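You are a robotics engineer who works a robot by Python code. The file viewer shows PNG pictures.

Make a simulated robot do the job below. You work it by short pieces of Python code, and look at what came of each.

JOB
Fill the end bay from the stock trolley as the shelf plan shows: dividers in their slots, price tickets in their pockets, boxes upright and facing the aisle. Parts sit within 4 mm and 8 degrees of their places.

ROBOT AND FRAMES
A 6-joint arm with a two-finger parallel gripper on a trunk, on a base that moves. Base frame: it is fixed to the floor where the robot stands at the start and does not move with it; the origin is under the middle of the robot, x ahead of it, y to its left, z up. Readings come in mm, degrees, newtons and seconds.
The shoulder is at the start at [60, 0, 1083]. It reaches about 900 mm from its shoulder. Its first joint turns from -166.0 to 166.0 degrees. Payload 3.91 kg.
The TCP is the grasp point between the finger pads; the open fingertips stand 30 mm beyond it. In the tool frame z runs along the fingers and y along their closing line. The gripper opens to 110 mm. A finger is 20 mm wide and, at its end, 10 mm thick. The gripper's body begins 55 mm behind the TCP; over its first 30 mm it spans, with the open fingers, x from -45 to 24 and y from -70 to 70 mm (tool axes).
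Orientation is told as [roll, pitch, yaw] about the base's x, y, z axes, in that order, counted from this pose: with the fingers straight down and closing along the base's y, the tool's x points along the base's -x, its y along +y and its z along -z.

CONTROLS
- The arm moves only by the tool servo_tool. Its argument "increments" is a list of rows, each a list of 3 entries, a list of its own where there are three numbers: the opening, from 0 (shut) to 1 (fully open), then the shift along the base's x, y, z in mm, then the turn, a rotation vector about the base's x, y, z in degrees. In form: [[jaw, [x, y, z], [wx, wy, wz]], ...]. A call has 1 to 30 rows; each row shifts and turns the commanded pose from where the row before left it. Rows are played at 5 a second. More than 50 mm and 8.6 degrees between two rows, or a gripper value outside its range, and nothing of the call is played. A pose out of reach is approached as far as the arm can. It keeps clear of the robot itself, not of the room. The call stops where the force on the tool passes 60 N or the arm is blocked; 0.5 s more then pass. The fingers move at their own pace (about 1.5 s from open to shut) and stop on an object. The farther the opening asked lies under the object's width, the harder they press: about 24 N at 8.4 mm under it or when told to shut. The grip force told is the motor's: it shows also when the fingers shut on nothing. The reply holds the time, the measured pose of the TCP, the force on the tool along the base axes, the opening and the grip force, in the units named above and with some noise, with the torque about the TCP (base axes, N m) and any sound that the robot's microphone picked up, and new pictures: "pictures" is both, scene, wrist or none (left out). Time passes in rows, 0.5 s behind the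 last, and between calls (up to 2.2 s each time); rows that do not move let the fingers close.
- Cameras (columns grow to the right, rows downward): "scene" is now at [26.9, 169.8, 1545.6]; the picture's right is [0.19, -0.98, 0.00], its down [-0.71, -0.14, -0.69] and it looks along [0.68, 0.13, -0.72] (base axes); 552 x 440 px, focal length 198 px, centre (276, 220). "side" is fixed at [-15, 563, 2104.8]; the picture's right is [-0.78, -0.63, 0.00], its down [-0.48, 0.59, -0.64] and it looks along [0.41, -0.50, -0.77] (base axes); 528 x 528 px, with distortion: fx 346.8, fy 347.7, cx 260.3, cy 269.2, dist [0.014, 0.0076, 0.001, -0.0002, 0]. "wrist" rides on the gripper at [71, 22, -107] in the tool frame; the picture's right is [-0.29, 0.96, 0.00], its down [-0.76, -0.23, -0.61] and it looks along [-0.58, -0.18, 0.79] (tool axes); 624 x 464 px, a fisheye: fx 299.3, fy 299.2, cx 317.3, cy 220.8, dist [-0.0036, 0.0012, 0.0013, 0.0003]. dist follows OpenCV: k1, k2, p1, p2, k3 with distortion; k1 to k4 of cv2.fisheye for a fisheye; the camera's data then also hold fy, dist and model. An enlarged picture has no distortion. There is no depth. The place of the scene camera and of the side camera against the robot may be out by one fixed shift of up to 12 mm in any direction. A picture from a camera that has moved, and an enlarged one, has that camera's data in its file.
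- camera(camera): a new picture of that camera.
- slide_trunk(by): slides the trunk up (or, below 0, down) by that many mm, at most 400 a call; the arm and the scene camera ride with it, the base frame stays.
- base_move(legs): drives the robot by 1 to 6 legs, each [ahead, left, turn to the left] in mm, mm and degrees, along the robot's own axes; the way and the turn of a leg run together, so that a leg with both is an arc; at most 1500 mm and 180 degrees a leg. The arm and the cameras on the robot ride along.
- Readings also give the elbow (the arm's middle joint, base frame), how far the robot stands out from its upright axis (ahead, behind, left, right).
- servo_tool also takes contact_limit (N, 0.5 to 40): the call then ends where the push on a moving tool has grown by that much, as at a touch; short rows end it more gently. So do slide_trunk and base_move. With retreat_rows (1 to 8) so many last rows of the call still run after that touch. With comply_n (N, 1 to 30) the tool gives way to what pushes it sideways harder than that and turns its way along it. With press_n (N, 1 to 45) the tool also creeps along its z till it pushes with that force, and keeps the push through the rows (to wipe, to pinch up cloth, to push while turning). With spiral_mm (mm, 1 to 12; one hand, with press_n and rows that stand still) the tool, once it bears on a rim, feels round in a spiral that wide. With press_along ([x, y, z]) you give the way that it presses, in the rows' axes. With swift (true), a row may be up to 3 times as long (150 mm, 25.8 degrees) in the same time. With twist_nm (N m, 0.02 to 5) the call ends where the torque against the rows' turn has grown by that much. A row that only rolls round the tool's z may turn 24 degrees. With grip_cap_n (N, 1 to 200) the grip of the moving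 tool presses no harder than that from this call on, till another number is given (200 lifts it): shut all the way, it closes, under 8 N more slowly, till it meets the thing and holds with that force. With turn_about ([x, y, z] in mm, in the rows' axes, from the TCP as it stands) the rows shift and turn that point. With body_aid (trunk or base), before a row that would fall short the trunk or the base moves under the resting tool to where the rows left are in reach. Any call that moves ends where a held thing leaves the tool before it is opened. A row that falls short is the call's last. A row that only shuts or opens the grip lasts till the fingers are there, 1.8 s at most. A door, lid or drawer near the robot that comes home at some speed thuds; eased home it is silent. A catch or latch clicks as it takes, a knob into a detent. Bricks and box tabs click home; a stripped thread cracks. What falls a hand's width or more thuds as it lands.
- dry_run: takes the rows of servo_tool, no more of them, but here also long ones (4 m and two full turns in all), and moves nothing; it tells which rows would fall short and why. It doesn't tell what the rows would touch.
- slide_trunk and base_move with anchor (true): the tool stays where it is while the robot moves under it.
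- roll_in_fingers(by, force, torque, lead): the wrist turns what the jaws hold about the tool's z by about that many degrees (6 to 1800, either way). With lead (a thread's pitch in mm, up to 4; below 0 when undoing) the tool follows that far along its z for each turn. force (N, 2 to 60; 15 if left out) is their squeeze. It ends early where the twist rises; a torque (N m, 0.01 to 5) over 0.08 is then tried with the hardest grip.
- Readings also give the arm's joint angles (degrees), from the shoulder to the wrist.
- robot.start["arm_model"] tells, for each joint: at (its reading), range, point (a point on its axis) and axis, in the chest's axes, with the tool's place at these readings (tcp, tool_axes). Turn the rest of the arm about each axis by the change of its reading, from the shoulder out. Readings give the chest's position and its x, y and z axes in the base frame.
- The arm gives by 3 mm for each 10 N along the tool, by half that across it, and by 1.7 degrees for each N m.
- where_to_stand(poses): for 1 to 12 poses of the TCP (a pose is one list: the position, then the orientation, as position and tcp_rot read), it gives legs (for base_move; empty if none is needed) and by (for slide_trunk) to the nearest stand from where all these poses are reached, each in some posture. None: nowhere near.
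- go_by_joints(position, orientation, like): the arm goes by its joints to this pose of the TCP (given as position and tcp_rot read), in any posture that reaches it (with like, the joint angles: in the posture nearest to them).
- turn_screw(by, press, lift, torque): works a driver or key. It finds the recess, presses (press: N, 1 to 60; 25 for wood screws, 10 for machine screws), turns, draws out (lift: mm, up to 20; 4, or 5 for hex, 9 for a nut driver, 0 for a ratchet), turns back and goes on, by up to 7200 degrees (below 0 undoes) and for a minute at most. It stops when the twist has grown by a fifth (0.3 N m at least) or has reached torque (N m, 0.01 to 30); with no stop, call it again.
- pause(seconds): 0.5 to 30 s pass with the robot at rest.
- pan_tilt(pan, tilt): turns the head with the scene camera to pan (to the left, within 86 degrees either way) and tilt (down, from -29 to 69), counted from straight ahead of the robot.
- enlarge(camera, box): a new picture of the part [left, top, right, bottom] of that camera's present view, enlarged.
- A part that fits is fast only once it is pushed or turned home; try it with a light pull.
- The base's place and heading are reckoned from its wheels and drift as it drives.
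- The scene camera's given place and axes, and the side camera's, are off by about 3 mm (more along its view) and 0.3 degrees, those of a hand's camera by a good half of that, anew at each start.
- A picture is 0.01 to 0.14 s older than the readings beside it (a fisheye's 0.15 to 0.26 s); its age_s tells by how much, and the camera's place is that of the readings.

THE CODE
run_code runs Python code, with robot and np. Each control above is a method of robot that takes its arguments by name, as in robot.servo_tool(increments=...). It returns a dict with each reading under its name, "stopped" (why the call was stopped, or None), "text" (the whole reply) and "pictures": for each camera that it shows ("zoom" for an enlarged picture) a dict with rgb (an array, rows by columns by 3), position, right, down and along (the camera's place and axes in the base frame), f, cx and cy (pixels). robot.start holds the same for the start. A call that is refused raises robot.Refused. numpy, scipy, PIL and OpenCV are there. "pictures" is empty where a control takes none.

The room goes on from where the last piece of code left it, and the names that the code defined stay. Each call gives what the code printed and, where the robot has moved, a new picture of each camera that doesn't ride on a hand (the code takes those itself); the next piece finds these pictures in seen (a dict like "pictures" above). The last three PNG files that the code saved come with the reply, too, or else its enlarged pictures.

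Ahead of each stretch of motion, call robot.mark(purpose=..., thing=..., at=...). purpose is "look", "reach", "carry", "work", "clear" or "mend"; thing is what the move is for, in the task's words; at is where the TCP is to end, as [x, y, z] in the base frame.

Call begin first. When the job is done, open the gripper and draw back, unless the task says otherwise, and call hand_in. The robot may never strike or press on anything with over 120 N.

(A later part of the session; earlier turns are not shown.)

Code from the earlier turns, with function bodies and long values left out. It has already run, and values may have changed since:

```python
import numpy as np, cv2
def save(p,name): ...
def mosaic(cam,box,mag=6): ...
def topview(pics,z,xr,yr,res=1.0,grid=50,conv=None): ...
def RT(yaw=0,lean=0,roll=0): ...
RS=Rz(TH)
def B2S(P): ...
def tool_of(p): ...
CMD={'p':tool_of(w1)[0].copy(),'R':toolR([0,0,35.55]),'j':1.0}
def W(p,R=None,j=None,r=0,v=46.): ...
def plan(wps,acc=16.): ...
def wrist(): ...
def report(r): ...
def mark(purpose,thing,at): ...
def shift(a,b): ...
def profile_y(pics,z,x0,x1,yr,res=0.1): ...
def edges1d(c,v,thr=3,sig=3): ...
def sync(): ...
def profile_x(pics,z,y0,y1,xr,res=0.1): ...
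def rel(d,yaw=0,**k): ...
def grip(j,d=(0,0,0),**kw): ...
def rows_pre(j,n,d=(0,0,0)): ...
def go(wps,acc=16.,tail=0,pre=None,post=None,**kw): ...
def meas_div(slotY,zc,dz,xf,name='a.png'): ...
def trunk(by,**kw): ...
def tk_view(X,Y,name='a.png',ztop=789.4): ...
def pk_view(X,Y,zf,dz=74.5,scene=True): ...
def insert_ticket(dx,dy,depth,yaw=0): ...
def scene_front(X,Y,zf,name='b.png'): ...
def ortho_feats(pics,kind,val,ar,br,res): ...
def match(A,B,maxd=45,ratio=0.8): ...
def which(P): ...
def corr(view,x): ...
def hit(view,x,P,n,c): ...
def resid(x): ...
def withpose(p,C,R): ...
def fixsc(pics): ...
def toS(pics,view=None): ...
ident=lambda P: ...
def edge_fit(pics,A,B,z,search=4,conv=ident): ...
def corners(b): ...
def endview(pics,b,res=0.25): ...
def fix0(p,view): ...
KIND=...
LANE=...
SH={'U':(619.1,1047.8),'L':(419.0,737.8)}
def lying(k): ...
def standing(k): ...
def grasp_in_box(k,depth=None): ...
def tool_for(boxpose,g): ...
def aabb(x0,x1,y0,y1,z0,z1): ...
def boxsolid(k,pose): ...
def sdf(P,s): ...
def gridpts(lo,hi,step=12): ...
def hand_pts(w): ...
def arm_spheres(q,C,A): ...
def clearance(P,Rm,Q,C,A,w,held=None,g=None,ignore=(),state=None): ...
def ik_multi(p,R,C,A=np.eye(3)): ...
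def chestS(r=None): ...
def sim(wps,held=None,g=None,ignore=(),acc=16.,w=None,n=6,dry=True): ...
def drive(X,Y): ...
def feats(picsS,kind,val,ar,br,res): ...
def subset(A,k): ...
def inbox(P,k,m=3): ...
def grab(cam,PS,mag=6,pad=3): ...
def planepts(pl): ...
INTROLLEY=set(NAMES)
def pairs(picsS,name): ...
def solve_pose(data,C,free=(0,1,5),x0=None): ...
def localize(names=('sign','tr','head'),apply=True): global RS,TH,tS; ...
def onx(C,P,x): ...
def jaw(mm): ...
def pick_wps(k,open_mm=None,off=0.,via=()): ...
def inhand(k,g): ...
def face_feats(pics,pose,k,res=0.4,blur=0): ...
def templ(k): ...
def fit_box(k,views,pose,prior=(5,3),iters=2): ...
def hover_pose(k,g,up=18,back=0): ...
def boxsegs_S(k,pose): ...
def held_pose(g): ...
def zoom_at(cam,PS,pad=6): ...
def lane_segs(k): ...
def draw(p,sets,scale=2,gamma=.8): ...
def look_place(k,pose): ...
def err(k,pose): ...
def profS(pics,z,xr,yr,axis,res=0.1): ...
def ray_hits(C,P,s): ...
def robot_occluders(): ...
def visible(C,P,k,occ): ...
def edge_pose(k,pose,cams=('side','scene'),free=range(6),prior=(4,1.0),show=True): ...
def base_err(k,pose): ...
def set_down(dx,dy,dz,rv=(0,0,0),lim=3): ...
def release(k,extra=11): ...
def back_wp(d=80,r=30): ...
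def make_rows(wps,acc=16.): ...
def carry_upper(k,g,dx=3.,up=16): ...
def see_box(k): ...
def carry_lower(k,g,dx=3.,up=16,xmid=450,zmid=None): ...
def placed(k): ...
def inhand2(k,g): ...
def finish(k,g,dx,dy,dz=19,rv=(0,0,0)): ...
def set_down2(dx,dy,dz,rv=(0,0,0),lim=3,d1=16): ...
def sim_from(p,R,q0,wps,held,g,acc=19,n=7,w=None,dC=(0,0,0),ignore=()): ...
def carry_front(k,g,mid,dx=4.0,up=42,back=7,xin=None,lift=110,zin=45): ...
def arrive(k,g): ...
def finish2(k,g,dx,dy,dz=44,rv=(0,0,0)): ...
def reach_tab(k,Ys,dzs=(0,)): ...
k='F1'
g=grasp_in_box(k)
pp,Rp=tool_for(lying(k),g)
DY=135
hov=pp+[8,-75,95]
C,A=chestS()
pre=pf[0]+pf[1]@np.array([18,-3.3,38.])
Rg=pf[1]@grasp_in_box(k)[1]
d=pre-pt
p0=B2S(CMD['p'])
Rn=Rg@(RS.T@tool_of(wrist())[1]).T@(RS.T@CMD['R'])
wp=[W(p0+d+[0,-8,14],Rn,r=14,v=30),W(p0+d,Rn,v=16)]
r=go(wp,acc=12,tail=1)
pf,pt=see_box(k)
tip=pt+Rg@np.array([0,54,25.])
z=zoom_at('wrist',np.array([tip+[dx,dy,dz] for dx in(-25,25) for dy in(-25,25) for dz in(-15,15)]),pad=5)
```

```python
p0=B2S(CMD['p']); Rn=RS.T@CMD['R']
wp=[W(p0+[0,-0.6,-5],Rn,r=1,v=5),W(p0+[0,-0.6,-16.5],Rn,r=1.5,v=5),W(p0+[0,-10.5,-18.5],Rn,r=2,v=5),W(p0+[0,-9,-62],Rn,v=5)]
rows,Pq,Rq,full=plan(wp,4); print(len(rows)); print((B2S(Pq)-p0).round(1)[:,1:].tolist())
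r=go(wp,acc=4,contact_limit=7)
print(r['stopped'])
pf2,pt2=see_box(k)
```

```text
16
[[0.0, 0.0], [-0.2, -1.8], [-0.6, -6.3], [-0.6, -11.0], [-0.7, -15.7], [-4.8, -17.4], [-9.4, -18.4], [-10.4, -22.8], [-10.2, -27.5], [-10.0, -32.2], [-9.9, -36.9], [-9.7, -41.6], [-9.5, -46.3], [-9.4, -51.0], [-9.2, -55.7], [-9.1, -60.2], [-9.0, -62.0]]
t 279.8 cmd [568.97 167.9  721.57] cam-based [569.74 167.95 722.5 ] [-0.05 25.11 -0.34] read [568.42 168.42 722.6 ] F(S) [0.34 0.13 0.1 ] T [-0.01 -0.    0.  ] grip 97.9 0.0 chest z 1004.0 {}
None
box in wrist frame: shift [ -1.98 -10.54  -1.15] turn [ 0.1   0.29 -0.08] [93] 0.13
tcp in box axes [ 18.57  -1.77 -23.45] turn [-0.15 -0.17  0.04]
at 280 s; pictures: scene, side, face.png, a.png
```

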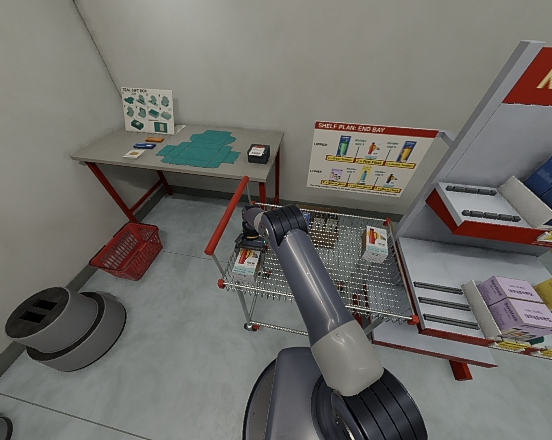

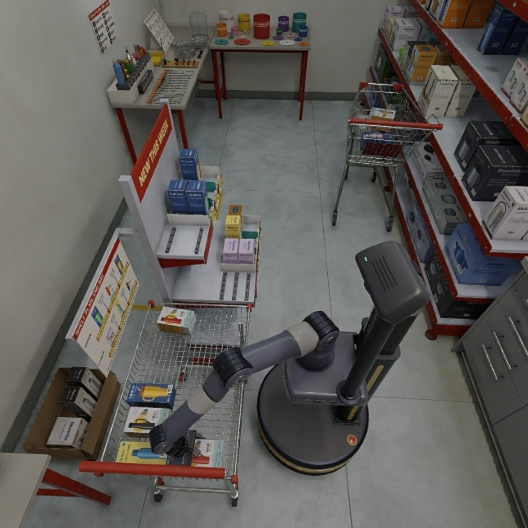

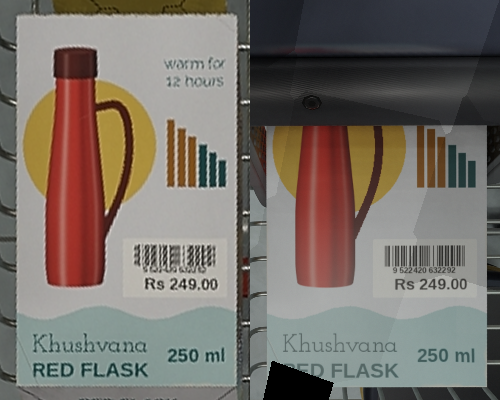

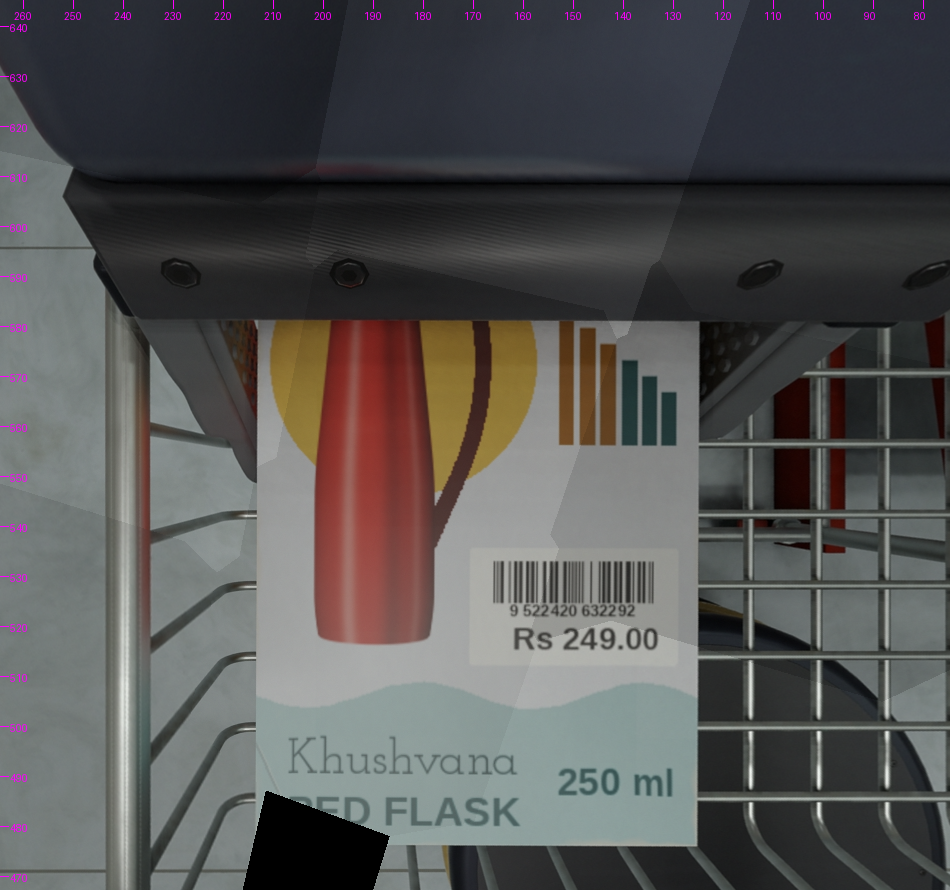

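```python
r=grip(0)
g=inhand2(k,g); INTROLLEY.discard(k)
C,A=chestS(); YB=-410; DY=YB-C[1]
p0=B2S(CMD['p']); R0=RS.T@CMD['R']; ph,Rh=hover_pose(k,g,up=18); print(ph)
pre=np.array([525,ph[1],ph[2]+55])
wp=[W(p0+[0,-6,70],R0,r=30,v=36),W(p0+[-10,-110,150],RT(0,-18),r=70,v=48.5),W((520,-280,1060),RT(0,22),r=130,v=48.5),W(pre-[0,DY,0],Rh,v=48.5)]
Q=sim(wp,held=k,g=g,acc=19,n=8)
for f in (.25,.5,.75,1):
    print(f,clearance((pre-[0,DY*(1-f),0])[None],Rh[None],Q[-1:],C+[0,DY*f,0],A,np.array([88.]),k,g,())[:3])
Q2=sim_from(pre,Rh,Q[-1],[W(ph+[-25,0,35],Rh,r=30,v=44),W(ph+[4.3,0,0],Rh,v=24)],k,g,dC=(0,DY,0),n=9)
```

```text
t 280.9 cmd [568.97 167.9  721.57] cam-based [569.7 168.2 721.8] [ 0.   25.05  0.13] read [568.53 168.23 722.5 ] F(S) [-0.28 -0.05  0.1 ] T [ 0.05 -0.11  0.03] grip 87.6 23.4 chest z 1004.0 {'mean force': [-0.31, 0.07, 0.06]}
in hand: matches [107] err 0.21 grasp point in box [ 18.7   -0.21 -23.61] (planned [ 18.   0. -24.] ) turn [-0.   -0.   -0.01]
[ 721.01 -845.3  1158.5 ]
23 rows; q end [ 66.  27.   0.  65.  64.  68. -81.   0.] 
  min [-35.   3.   0.  43.  -1.  52. -81.   0.] max [ 66.  78.   0. 102.  64.  83.  31.   0.] step [ 9.  7.  0.  9.  8.  4. 12.]
  gaps [(('body', 'rimL'), (20.1, 0)), (('body', 'B1'), (21.0, 0)), (('box', 'rimL'), (24.3, 0)), (('arm', 'handle'), (25.1, 0)), (('box', 'post1'), (27.6, 0)), (('box', 'B1'), (28.7, 0)), (('camera', 'handle'), (34.3, 1)), (('box', 'Udiv0'), (36.1, 23))]
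   every row is in reach
0.25 [(('box', 'Udiv0'), (36.1, 0)), (('box', 'Utick0'), (48.4, 0)), (('box', 'B5'), (49.0, 0))]
0.5 [(('box', 'Udiv1'), (37.6, 0)), (('box', 'Udiv0'), (44.6, 0)), (('box', 'Utick0'), (48.4, 0))]
0.75 [(('box', 'Udiv1'), (37.4, 0)), (('box', 'Utick0'), (48.4, 0)), (('box', 'Utick1'), (48.4, 0))]
1 [(('box', 'Udiv2'), (39.9, 0)), (('box', 'Udiv1'), (40.1, 0)), (('box', 'Utick1'), (48.4, 0))]
8 rows; q end [ 48.  48.   0.  42.  58.  53. -69.   0.] 
  min [ 48.  27.   0.  42.  57.  53. -81.   0.] max [ 66.  48.   0.  65.  64.  68. -68.   0.] step [4. 4. 0. 6. 2. 3. 4.]
  gaps [(('box', 'Ubcomb'), (6.5, 8)), (('box', 'Ulip'), (12.4, 8)), (('box', 'Udiv2'), (13.7, 4)), (('box', 'Udiv1'), (14.3, 8)), (('box', 'Uboard'), (18.0, 8)), (('box', 'panel'), (22.3, 8)), (('fingers', 'B5'), (23.5, 5)), (('camera', 'Udiv1'), (24.3, 8)), (('fingers', 'F2'), (24.5, 5))]
at 281 s; pictures: scene, side, face.png
```

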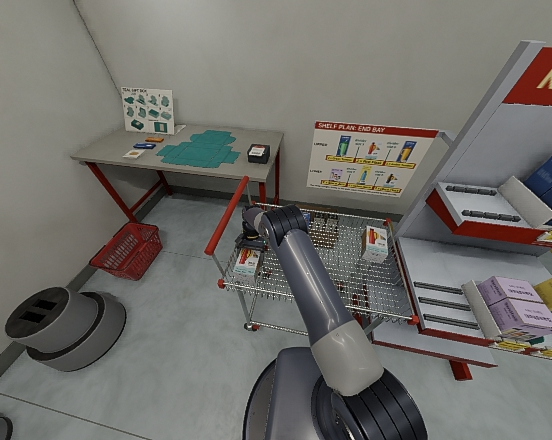

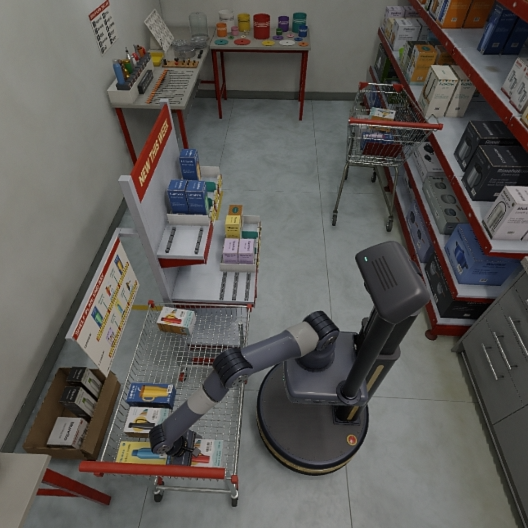

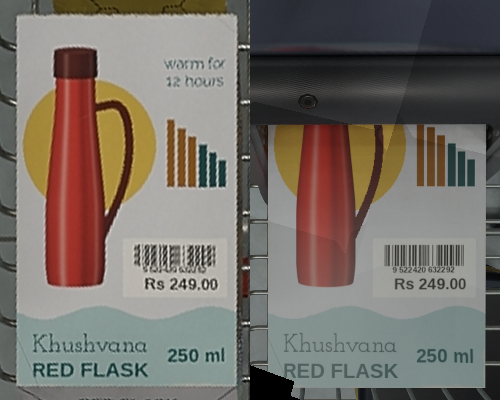

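```python
mark('carry','Red Flask box',hover_pose(k,g,up=0)[0])
r=go(wp,acc=19); assert not r['stopped']
r=drive(90,YB); assert not r['stopped']
pics,data=localize()
print(B2S(CMD['p']), base_err(k,held_pose(g)))
wp=[W(ph+[-25,0,35],Rh,r=30,v=44),W(ph+[4.3,0,0],Rh,v=24)]
Q=sim(wp,held=k,g=g,acc=16,n=8)
```

```text
t 286.7 cmd [ 525.   -626.04 1213.5 ] cam-based [ 524.56 -625.53 1213.65] [ -0.27 -65.04   0.53] read [ 524.42 -625.52 1214.8 ] F(S) [ 0.92  0.08 -2.  ] T [-0.    0.05  0.02] grip 87.6 23.3 chest z 1003.9 {}
matches {'sign': 798, 'tr': 393, 'head': 67} planar [-0.21 -1.54  0.    0.    0.    0.16] 0.07 6dof [-0.03 -1.4   0.55 -0.    0.03  0.15] 0.06
base now at [  91.43 -409.   1004.5 ] heading -0.2796087900499531
[ 527.21 -844.26 1213.52] (array([-193.92,    1.2 ,   73.  ]), array([ 0.12,  0.07, -0.19]))
9 rows; q end [ 48.  47.   0.  42.  58.  53. -69.   0.] 
  min [ 48.  27.   0.  42.  57.  53. -81.   0.] max [ 66.  47.   0.  65.  64.  68. -68.   0.] step [4. 4. 0. 6. 2. 3. 4.]
  gaps [(('box', 'Ubcomb'), (6.5, 9)), (('box', 'Ulip'), (12.4, 9)), (('box', 'Udiv2'), (13.7, 9)), (('box', 'Udiv1'), (14.0, 4)), (('box', 'Uboard'), (18.0, 9)), (('box', 'panel'), (22.3, 9)), (('camera', 'Udiv1'), (24.3, 9)), (('box', 'Utick1'), (29.4, 4))]
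   every row is in reach
at 289 s; pictures: scene, side, 1071_zoom.png, 1073_zoom.png, 1074_zoom.png
```

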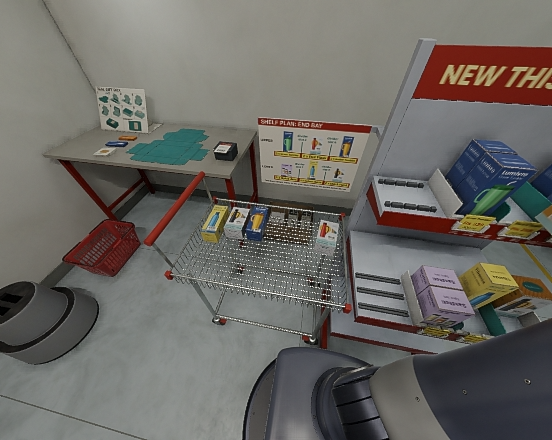

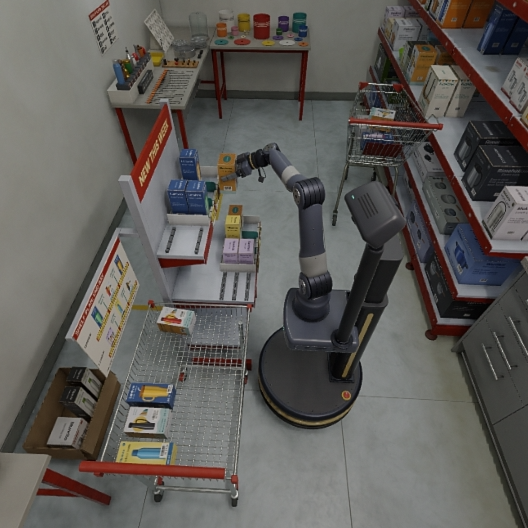

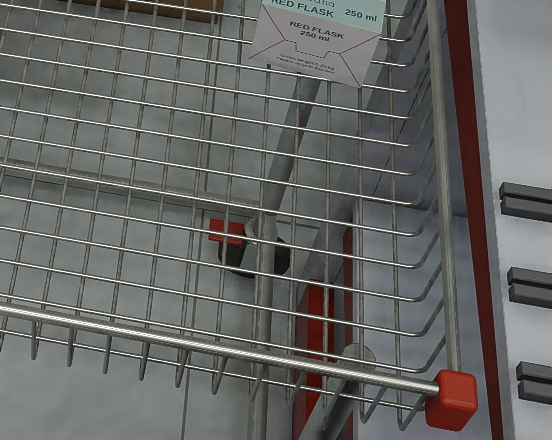

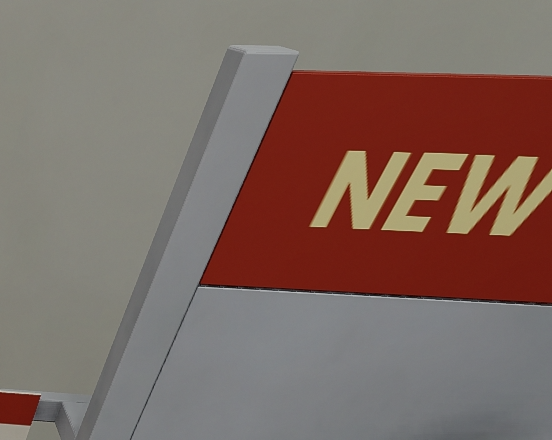

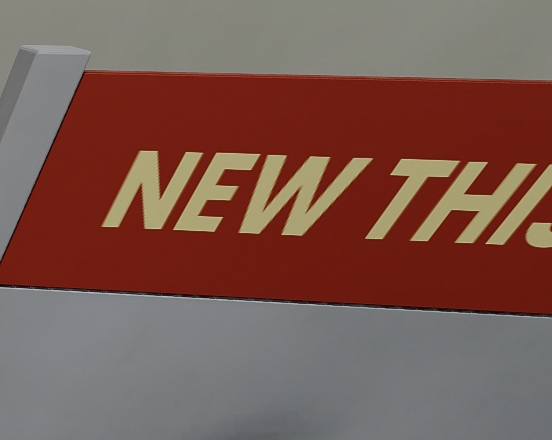

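```python
r=go(wp,tail=1); assert not r['stopped']
e0,e1=arrive(k,g)
s,y=LANE[KIND[k]]; xc,zf=SH[s]
Wm=toS(mosaic('wrist',[40,0,624,200],mag=3)); print('wrist camera at',Wm[0]['position'])
save(topview(Wm,zf+60,(xc+10,xc+150),(y-130,y+130),res=0.3,grid=10,conv=ident),'a.png')
```

```text
t 290.8 cmd [ 725.31 -845.3  1158.5 ] cam-based [ 725.46 -843.78 1159.06] [  0.04 -65.11  -0.3 ] read [ 726.34 -842.17 1158.2 ] F(S) [-0.96  0.55 -2.1 ] T [-0.01  0.04 -0.02] grip 87.6 23.9 chest z 1004.6 {}
arm-based (array([ 4.63,  1.49, 18.59]), array([ 0.02, -0.11, -0.26]))
edge fit: points [146, 140] shift [ 1.42  0.   -0.73  0.   -0.57  0.25]
edges (array([ 2.78,  1.5 , 13.36]), array([ 0.02, -0.68, -0.01]))
wrist camera at [ 598.62 -821.2  1139.7 ]
at 291 s; pictures: scene, side, fit.png, a.png
```

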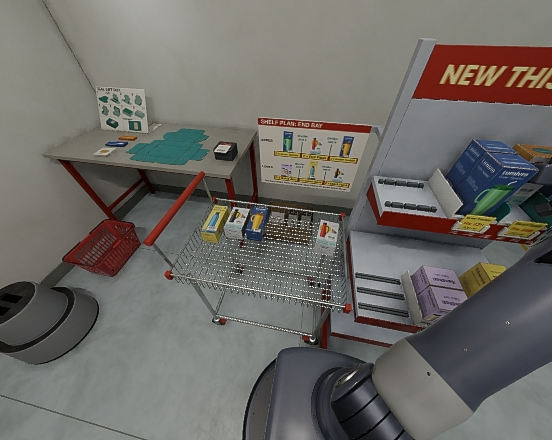

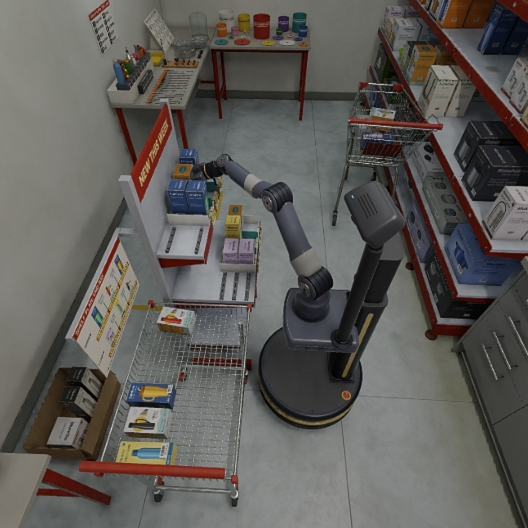

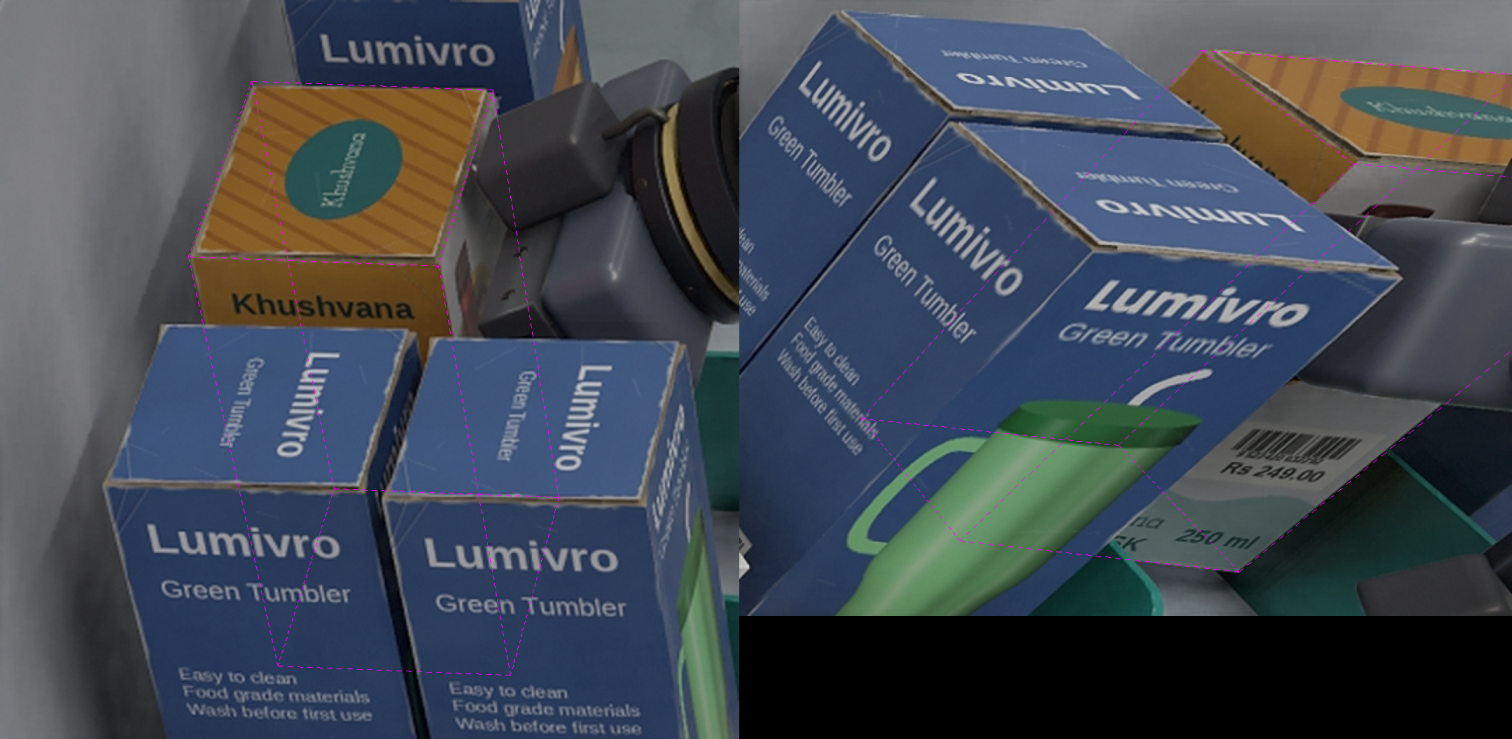

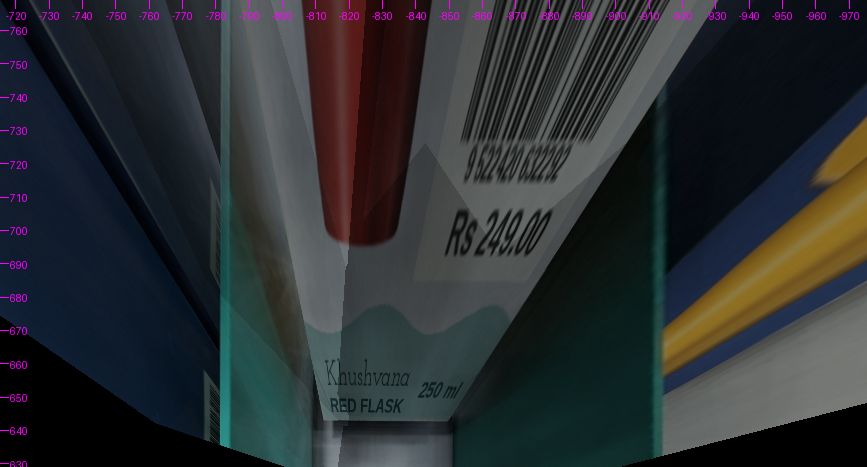

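```python
r=set_down(-1.3,-1.8,20)
pose=held_pose(g); e0=base_err(k,pose); print('arm-based',e0)
st=standing(k); pe=edge_pose(k,(st[0]+[0,e0[0][1],-2.5],st[1]),free=(0,2,5),prior=(4,.5)); print('edges',base_err(k,pe))
```

```text
stopped: stopped in row 6: the force on the tool changed by as much as was asked; the commanded pose now lies on the row's line, as far along as the tool got
t 292.7 cmd [ 724.01 -847.1  1140.27] cam-based [ 723.15 -845.62 1140.27] [ -0.34 -65.09   0.15] read [ 723.97 -845.52 1143.  ] F(S) [ 0.88 -0.14  0.4 ] T [-0.11  0.02  0.06] grip 87.6 23.8 chest z 1004.5 {}
arm-based (array([ 2.28, -0.58, -0.21]), array([-0.14, -0.09, -0.15]))
edge fit: points [152, 88] shift [ 0.81  0.   -0.43  0.    0.    0.11]
edges (array([ 0.81, -0.58, -2.93]), array([0.  , 0.  , 0.11]))
at 293 s; pictures: scene, side, fit.png
```

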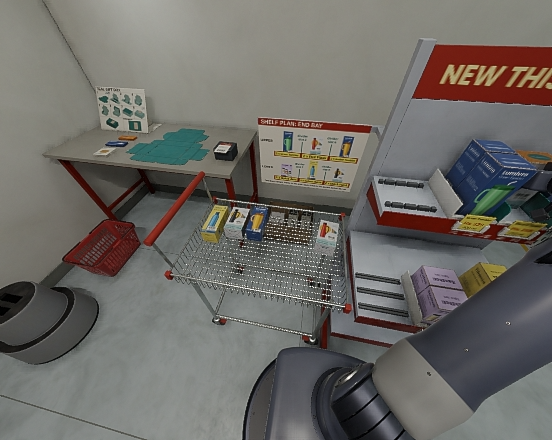

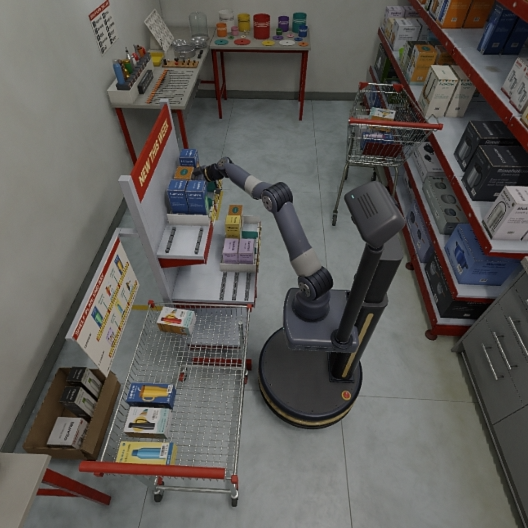

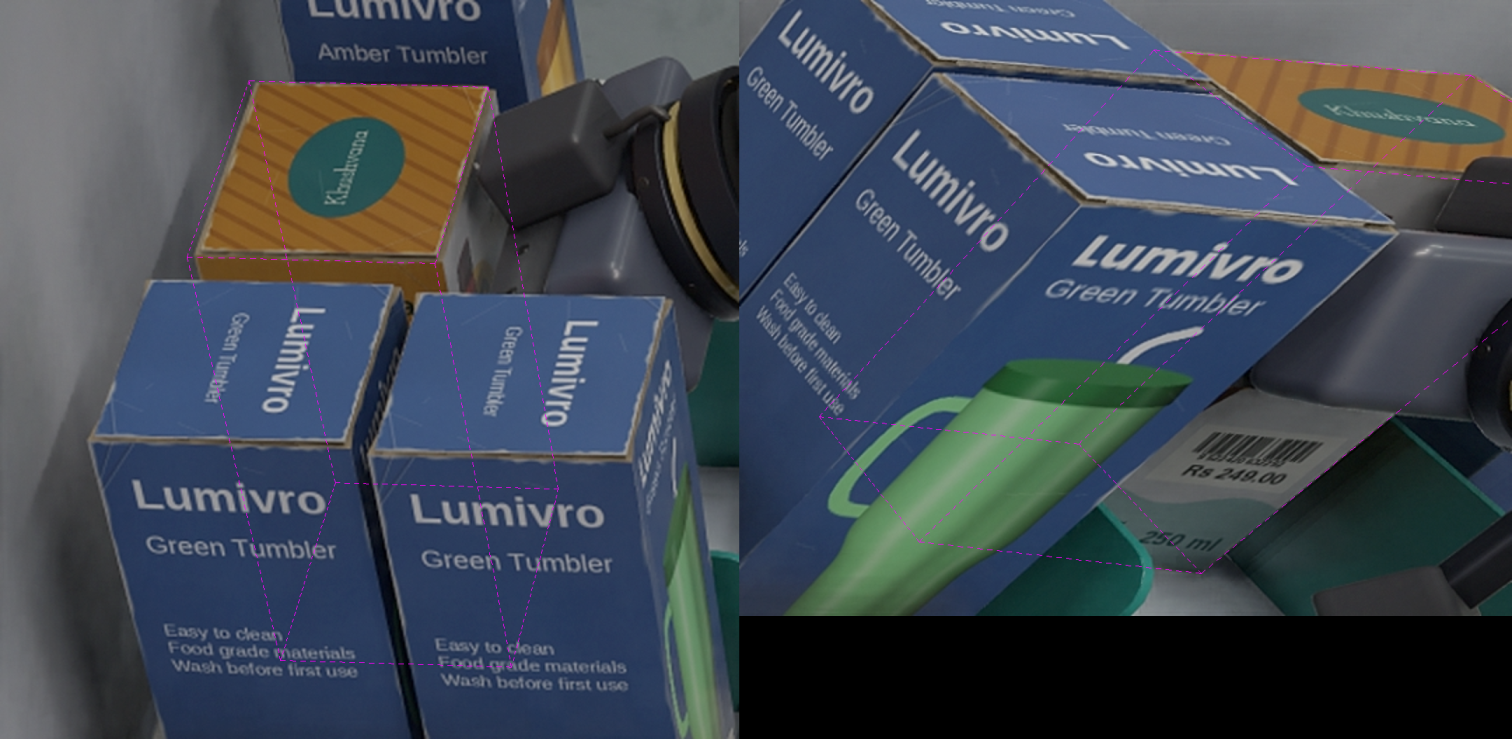

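```python
r=release(k)
k='B6'; g=grasp_in_box(k); pp,Rp=tool_for(lying(k),g); print(pp,g[0])
pre=pp+lying(k)[1][:,1]*2.0+[-2.5,0,65]
p0=B2S(CMD['p']); R0=RS.T@CMD['R']
wp=[W(p0-R0[:,2]*70,R0,r=25,v=32),W((520,-835,1215),R0,r=55,v=48.5),W((490,-430,1060),RT(-3,22),r=110,v=48.5),W(pre+[-50,25,90],Rp,r=55,v=48.5),W(pre,Rp,j=jaw(98),v=30)]
Q=sim(wp,acc=19,n=12)
Q2=sim_from(pre,Rp,Q[-1],[W(pre-[0,0,65],Rp,v=12)],None,g,w=98)
```

```text
t 293.8 cmd [ 724.01 -847.1  1140.27] cam-based [ 723.39 -846.01 1140.33] [ -0.24 -65.03   0.07] read [ 724.19 -845.91 1143.1 ] F(S) [0.05 0.94 0.4 ] T [ 0.01 -0.01  0.  ] grip 98.5 0.0 chest z 1004.6 {'mean force': [0.18, -0.04, 0.04]}
[ 770.24 -377.86  719.2 ] [ 12.   0. -28.]
25 rows; q end [-3. 69.  0. 47. -0. 64. 11.  0.] 
  min [ -6.  -5.   0.  45.  -2.  50. -81.   0.] max [ 64.  69.   0. 108.  63.  66.  13.   0.] step [10.  9.  0. 10.  9.  4. 14.]
  gaps [(('fingers', 'F1'), (3.7, 2)), (('fingers', 'B6'), (7.7, 25)), (('fingers', 'rimR'), (10.3, 25)), (('fingers', 'Udiv1'), (11.7, 0)), (('fingers', 'Udiv2'), (11.7, 0)), (('body', 'F1'), (13.1, 0)), (('camera', 'Utick1'), (14.5, 0)), (('fingers', 'bracket1'), (16.2, 17)), (('fingers', 'F4'), (17.2, 2)), (('fingers', 'B5'), (17.5, 4)), (('fingers', 'Ufascia'), (18.0, 17)), (('fingers', 'F2'), (20.8, 0))]
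   every row is in reach
7 rows; q end [-3. 76.  0. 46. -0. 59. 11.  0.] 
  min [-3. 69.  0. 46. -0. 59. 11.  0.] max [-3. 76.  0. 47. -0. 64. 11.  0.] step [0. 1. 0. 0. 0. 1. 0.]
  gaps [(('fingers', 'B6'), (3.3, 1)), (('fingers', 'rimR'), (4.9, 7)), (('body', 'panel'), (23.1, 0)), (('fingers', 'panel'), (25.8, 0)), (('body', 'B6'), (27.0, 7)), (('body', 'rimR'), (28.2, 7)), (('arm', 'panel'), (29.3, 0))]
at 294 s; pictures: scene, side
```

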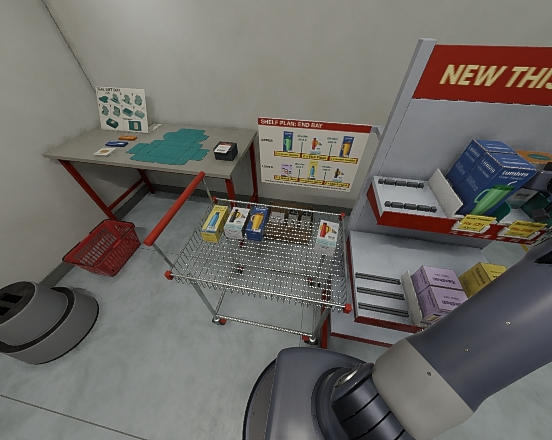

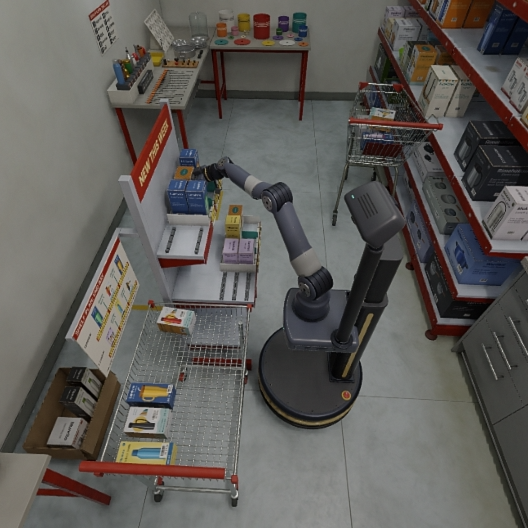

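```python
wp=[W(p0-R0[:,2]*70,R0,r=25,v=32),W((515,-842,1215),R0,r=55,v=48.5),W((470,-400,1040),RT(-3,20),r=110,v=48.5),W(pre+[-55,30,85],Rp,r=55,v=48.5),W(pre,Rp,j=jaw(98),v=30)]
Q=sim(wp,acc=19,n=12)
mark('reach','Red Flask box',pp)
r=go(wp,acc=19,tail=1); assert not r['stopped']
pf,pt=see_box(k); print(pt)
e=placed('F1')
```

```text
26 rows; q end [-3. 69.  0. 47. -0. 64. 11.  0.] 
  min [ -6.  -8.   0.  45.  -3.  49. -82.   0.] max [ 65.  69.   0. 112.  63.  66.  13.   0.] step [11.  9.  0. 10.  9.  4. 15.]
  gaps [(('fingers', 'F1'), (3.7, 2)), (('fingers', 'B6'), (7.7, 26)), (('fingers', 'rimR'), (10.3, 26)), (('fingers', 'Udiv1'), (11.7, 0)), (('fingers', 'Udiv2'), (11.7, 0)), (('body', 'F1'), (13.1, 0)), (('camera', 'Utick1'), (14.5, 0)), (('fingers', 'F4'), (17.2, 2)), (('fingers', 'B5'), (19.5, 4)), (('fingers', 'F2'), (20.8, 0)), (('camera', 'Udiv1'), (22.1, 0)), (('body', 'panel'), (23.1, 26))]
   every row is in reach
t 299.5 cmd [ 768.   -375.88  784.2 ] cam-based [ 765.54 -374.29  786.12] [-0.07  0.09 -7.6 ] read [ 765.45 -374.57  786.  ] F(S) [-0.47  0.21  0.2 ] T [-0.03  0.01  0.01] grip 98.1 0.1 chest z 1004.8 {}
box in wrist frame: shift [-1.63 -0.02  0.52] turn [ 0.29 -0.07  0.01] [113] 0.15
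tcp in box axes [ 8.51  3.36 38.38] turn [-0.37  0.12 -0.19]
[ 765.54 -374.29  786.12]
edge fit: points [186, 120] shift [-2.35  0.35  0.    0.    0.   -0.08]
F1 placed (Y reads about 2.5 high): (array([-2.35,  2.85,  0.  ]), array([ 0.  ,  0.  , -0.08]))
at 300 s; pictures: scene, side, face.png, a.png, fit.png
```

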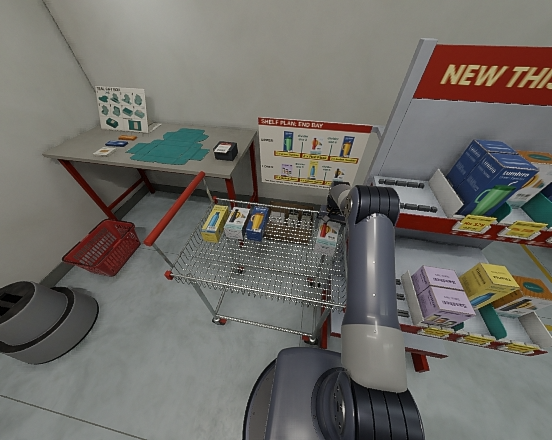

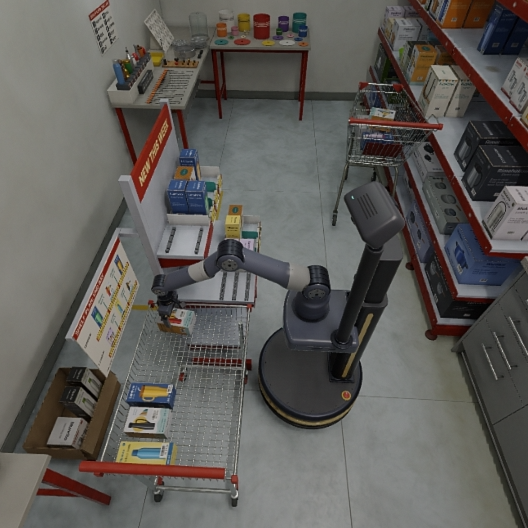

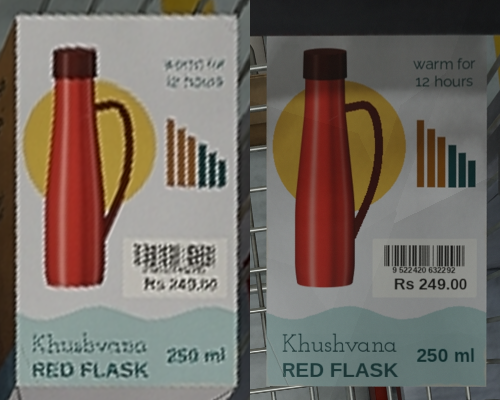

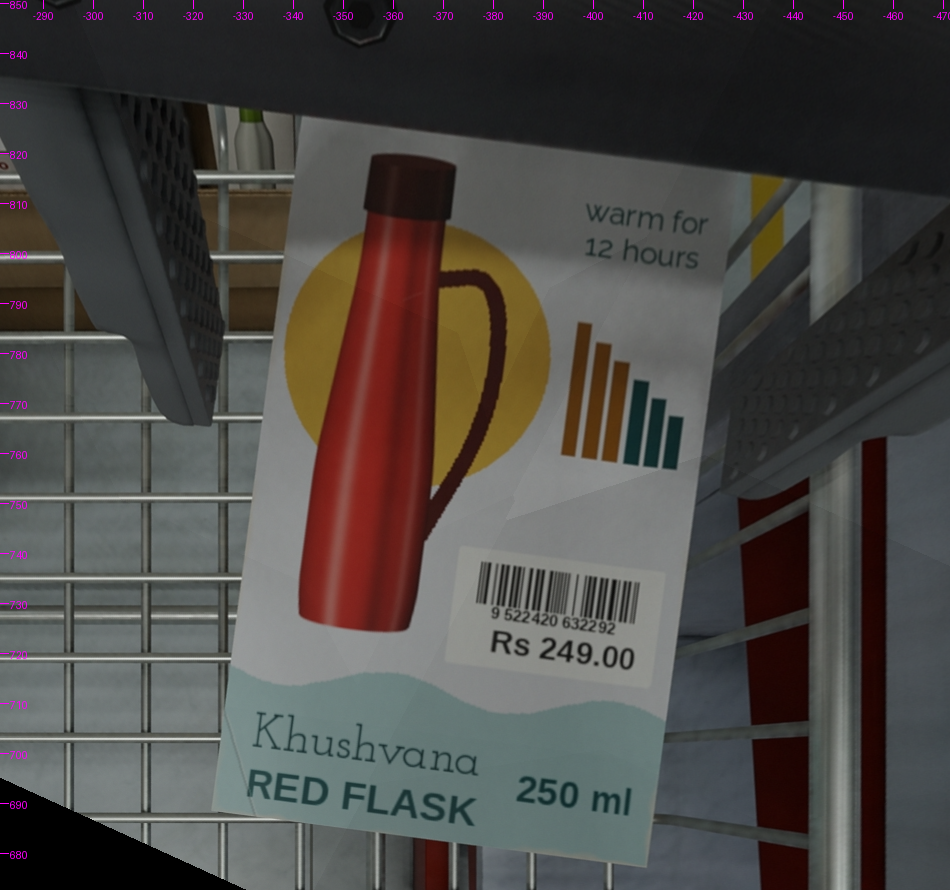

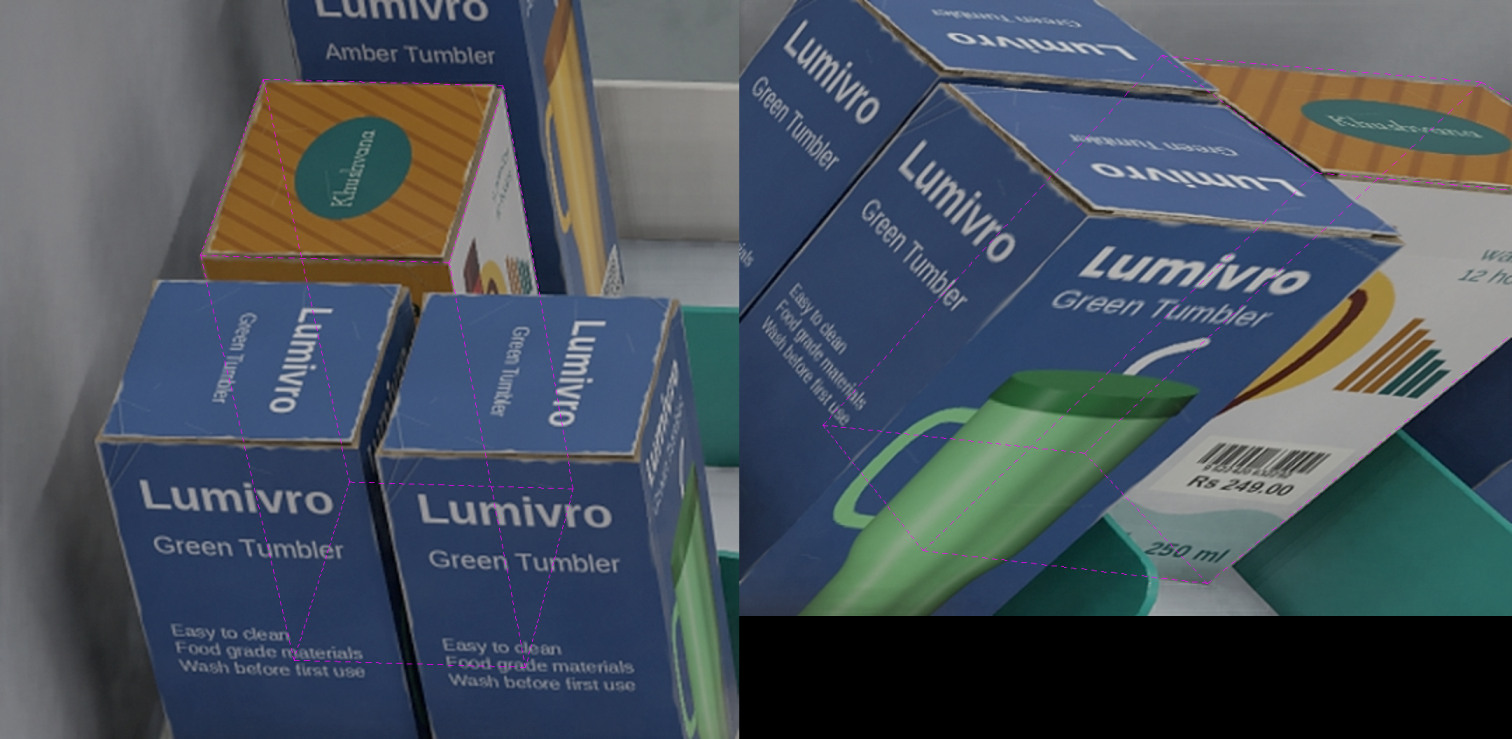

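```python
p0=B2S(CMD['p']); Rn=RS.T@CMD['R']; d=pf[1]@np.array([3.0,-1.2,0])
wp=[W(p0+d*[.6,1,1]+[0,0,-7],Rn,r=3,v=12),W(p0+d+[0,0,-66],Rn,v=14)]
r=go(wp,acc=7); assert not r['stopped']
pt,Rt=tool_of(wrist()); print('tcp in box axes',pf[1].T@(B2S(pt)-pf[0]))
r=grip(0)
g=inhand2(k,g); INTROLLEY.discard(k)
p0=B2S(CMD['p']); R0=RS.T@CMD['R']; ph,Rh=hover_pose(k,g,up=42,back=7); ph=ph+[2.5,-1.2,0]
wp=[W(p0+[-4,8,105],R0,r=40,v=42),W((620,-335,900),RT(-4,8),r=70,v=48.5),W((455,-420,1030),RT(0,30),r=100,v=48.5),W((500,ph[1]+10,ph[2]+45),Rh,r=55,v=48.5),W(ph,Rh,v=36)]
Q=sim(wp,held=k,g=g,acc=19,n=10)
```

```text
t 301.8 cmd [ 770.82 -377.46  718.2 ] cam-based [ 769.78 -376.77  720.57] [-0.04 -0.04 -7.63] read [ 769.97 -376.66  720.9 ] F(S) [-0.07  0.42 -0.2 ] T [0. 0. 0.] grip 98.1 0.0 chest z 1004.8 {}
tcp in box axes [ 12.99   1.11 -27.16]
t 302.9 cmd [ 770.82 -377.46  718.2 ] cam-based [ 769.77 -377.1   719.96] [-0.08  0.06 -7.65] read [ 770.21 -376.83  720.7 ] F(S) [-0.14  0.84 -1.  ] T [ 0.04  0.06 -0.04] grip 87.9 24.1 chest z 1004.7 {'mean force': [0.22, 0.04, 0.25]}
in hand: matches [65] err 0.3 grasp point in box [ 12.48   0.21 -25.76] (planned [ 12.   0. -28.] ) turn [-0.    0.   -0.01]
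26 rows; q end [  57.   40.    0.   67.  101.   59. -110.    0.] 
  min [  -9.  -13.    0.   45.   -4.   36. -110.    0.] max [ 70.  76.   0. 122. 101.  70.  14.   0.] step [11. 10.  0. 13. 15.  6. 20.]
  gaps [(('box', 'F1'), (7.5, 26)), (('box', 'Udiv1'), (11.7, 23)), (('box', 'Udiv2'), (12.5, 26)), (('box', 'Utick1'), (13.7, 25)), (('box', 'rimR'), (16.5, 0)), (('body', 'panel'), (20.5, 0)), (('box', 'panel'), (21.0, 0)), (('fingers', 'F1'), (23.7, 26)), (('body', 'rimR'), (26.4, 0)), (('arm', 'panel'), (26.8, 0))]
   every row is in reach
at 303 s; pictures: scene, side, face.png
```

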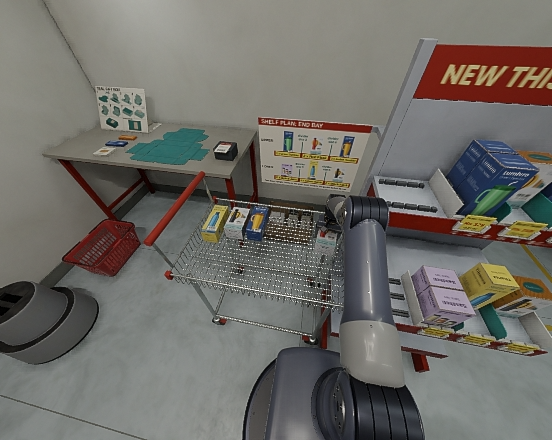

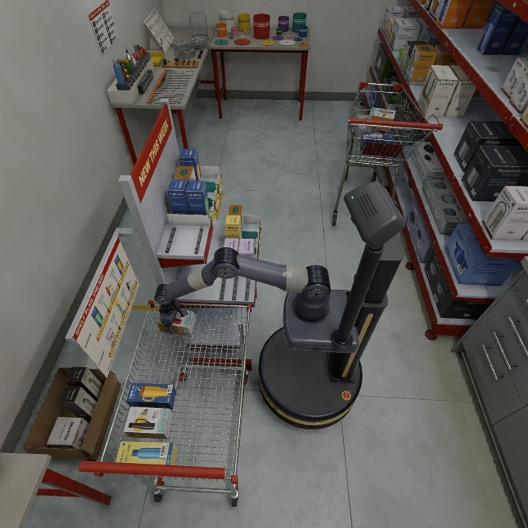

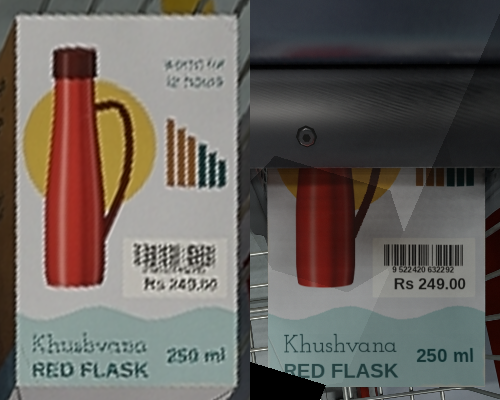

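```python
mark('carry','Red Flask box',hover_pose(k,g,up=0)[0])
r=go(wp,tail=1,acc=19); assert not r['stopped']
e0,e1=arrive(k,g)
```

```text
!! clock: 306.8
position: [677.6, -139.3, 1072.5]
tcp_rot: [-0.5, -43.0, 35.6]
contact_force: [-0.1, -0.1, -1.2]
ft_torque: [-0.01, -0.01, 0.0]
grip_width: 87.9
gripper_force: 23.8
joint angles: [30.1, -12.8, 0.0, 120.3, 33.3, 38.5, -50.7]
elbow: [251.4, -245.2, 1351.3]
out of reach, approached as far as the arm can: row 14 (row 14: the arm would meet the robot's body; short by 16.0 mm and 2.0 degrees)
joints allow a turn about the tool's z of: [220.0, -120.0]
trunk travel left (down, up): [-444.0, 146.0]
robot x, y, heading: [313.4, -269.4, 35.1]
stands out: [402.0, 296.0, 296.0, 296.0]
chest position: [312.8, -272.0, 1004.2]
chest axes: [[0.8194, 0.5733, 0.0], [-0.5733, 0.8194, -0.0004], [-0.0002, 0.0003, 1.0]]
head pan, tilt: [10.9, 46.4]
extra: out of reach, approached as far as the arm can row 14 (row 14: the arm would meet the robot's body; short by 16.0 mm and 2.0 degrees)
t 306.8 cmd [ 463.35 -509.76 1072.51] cam-based [ 463.35 -509.76 1072.51] [ -0.58 -43.03   0.47] read [ 464.22 -509.29 1072.5 ] F(S) [-0.14 -0.02 -1.2 ] T [-0.01 -0.    0.  ] grip 87.9 23.8 chest z 1004.2 {}
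arm-based (array([-251.28,  334.97,  -41.79]), array([-0.43, 46.97, -0.1 ]))
edge fit: points [344, 239] shift [-0.14  0.    5.19  0.   -0.19  0.3 ]
edges (array([-255.25,  334.69,  -41.28]), array([-0.56, 46.77,  0.18]))
at 307 s; pictures: scene, side, fit.png
```

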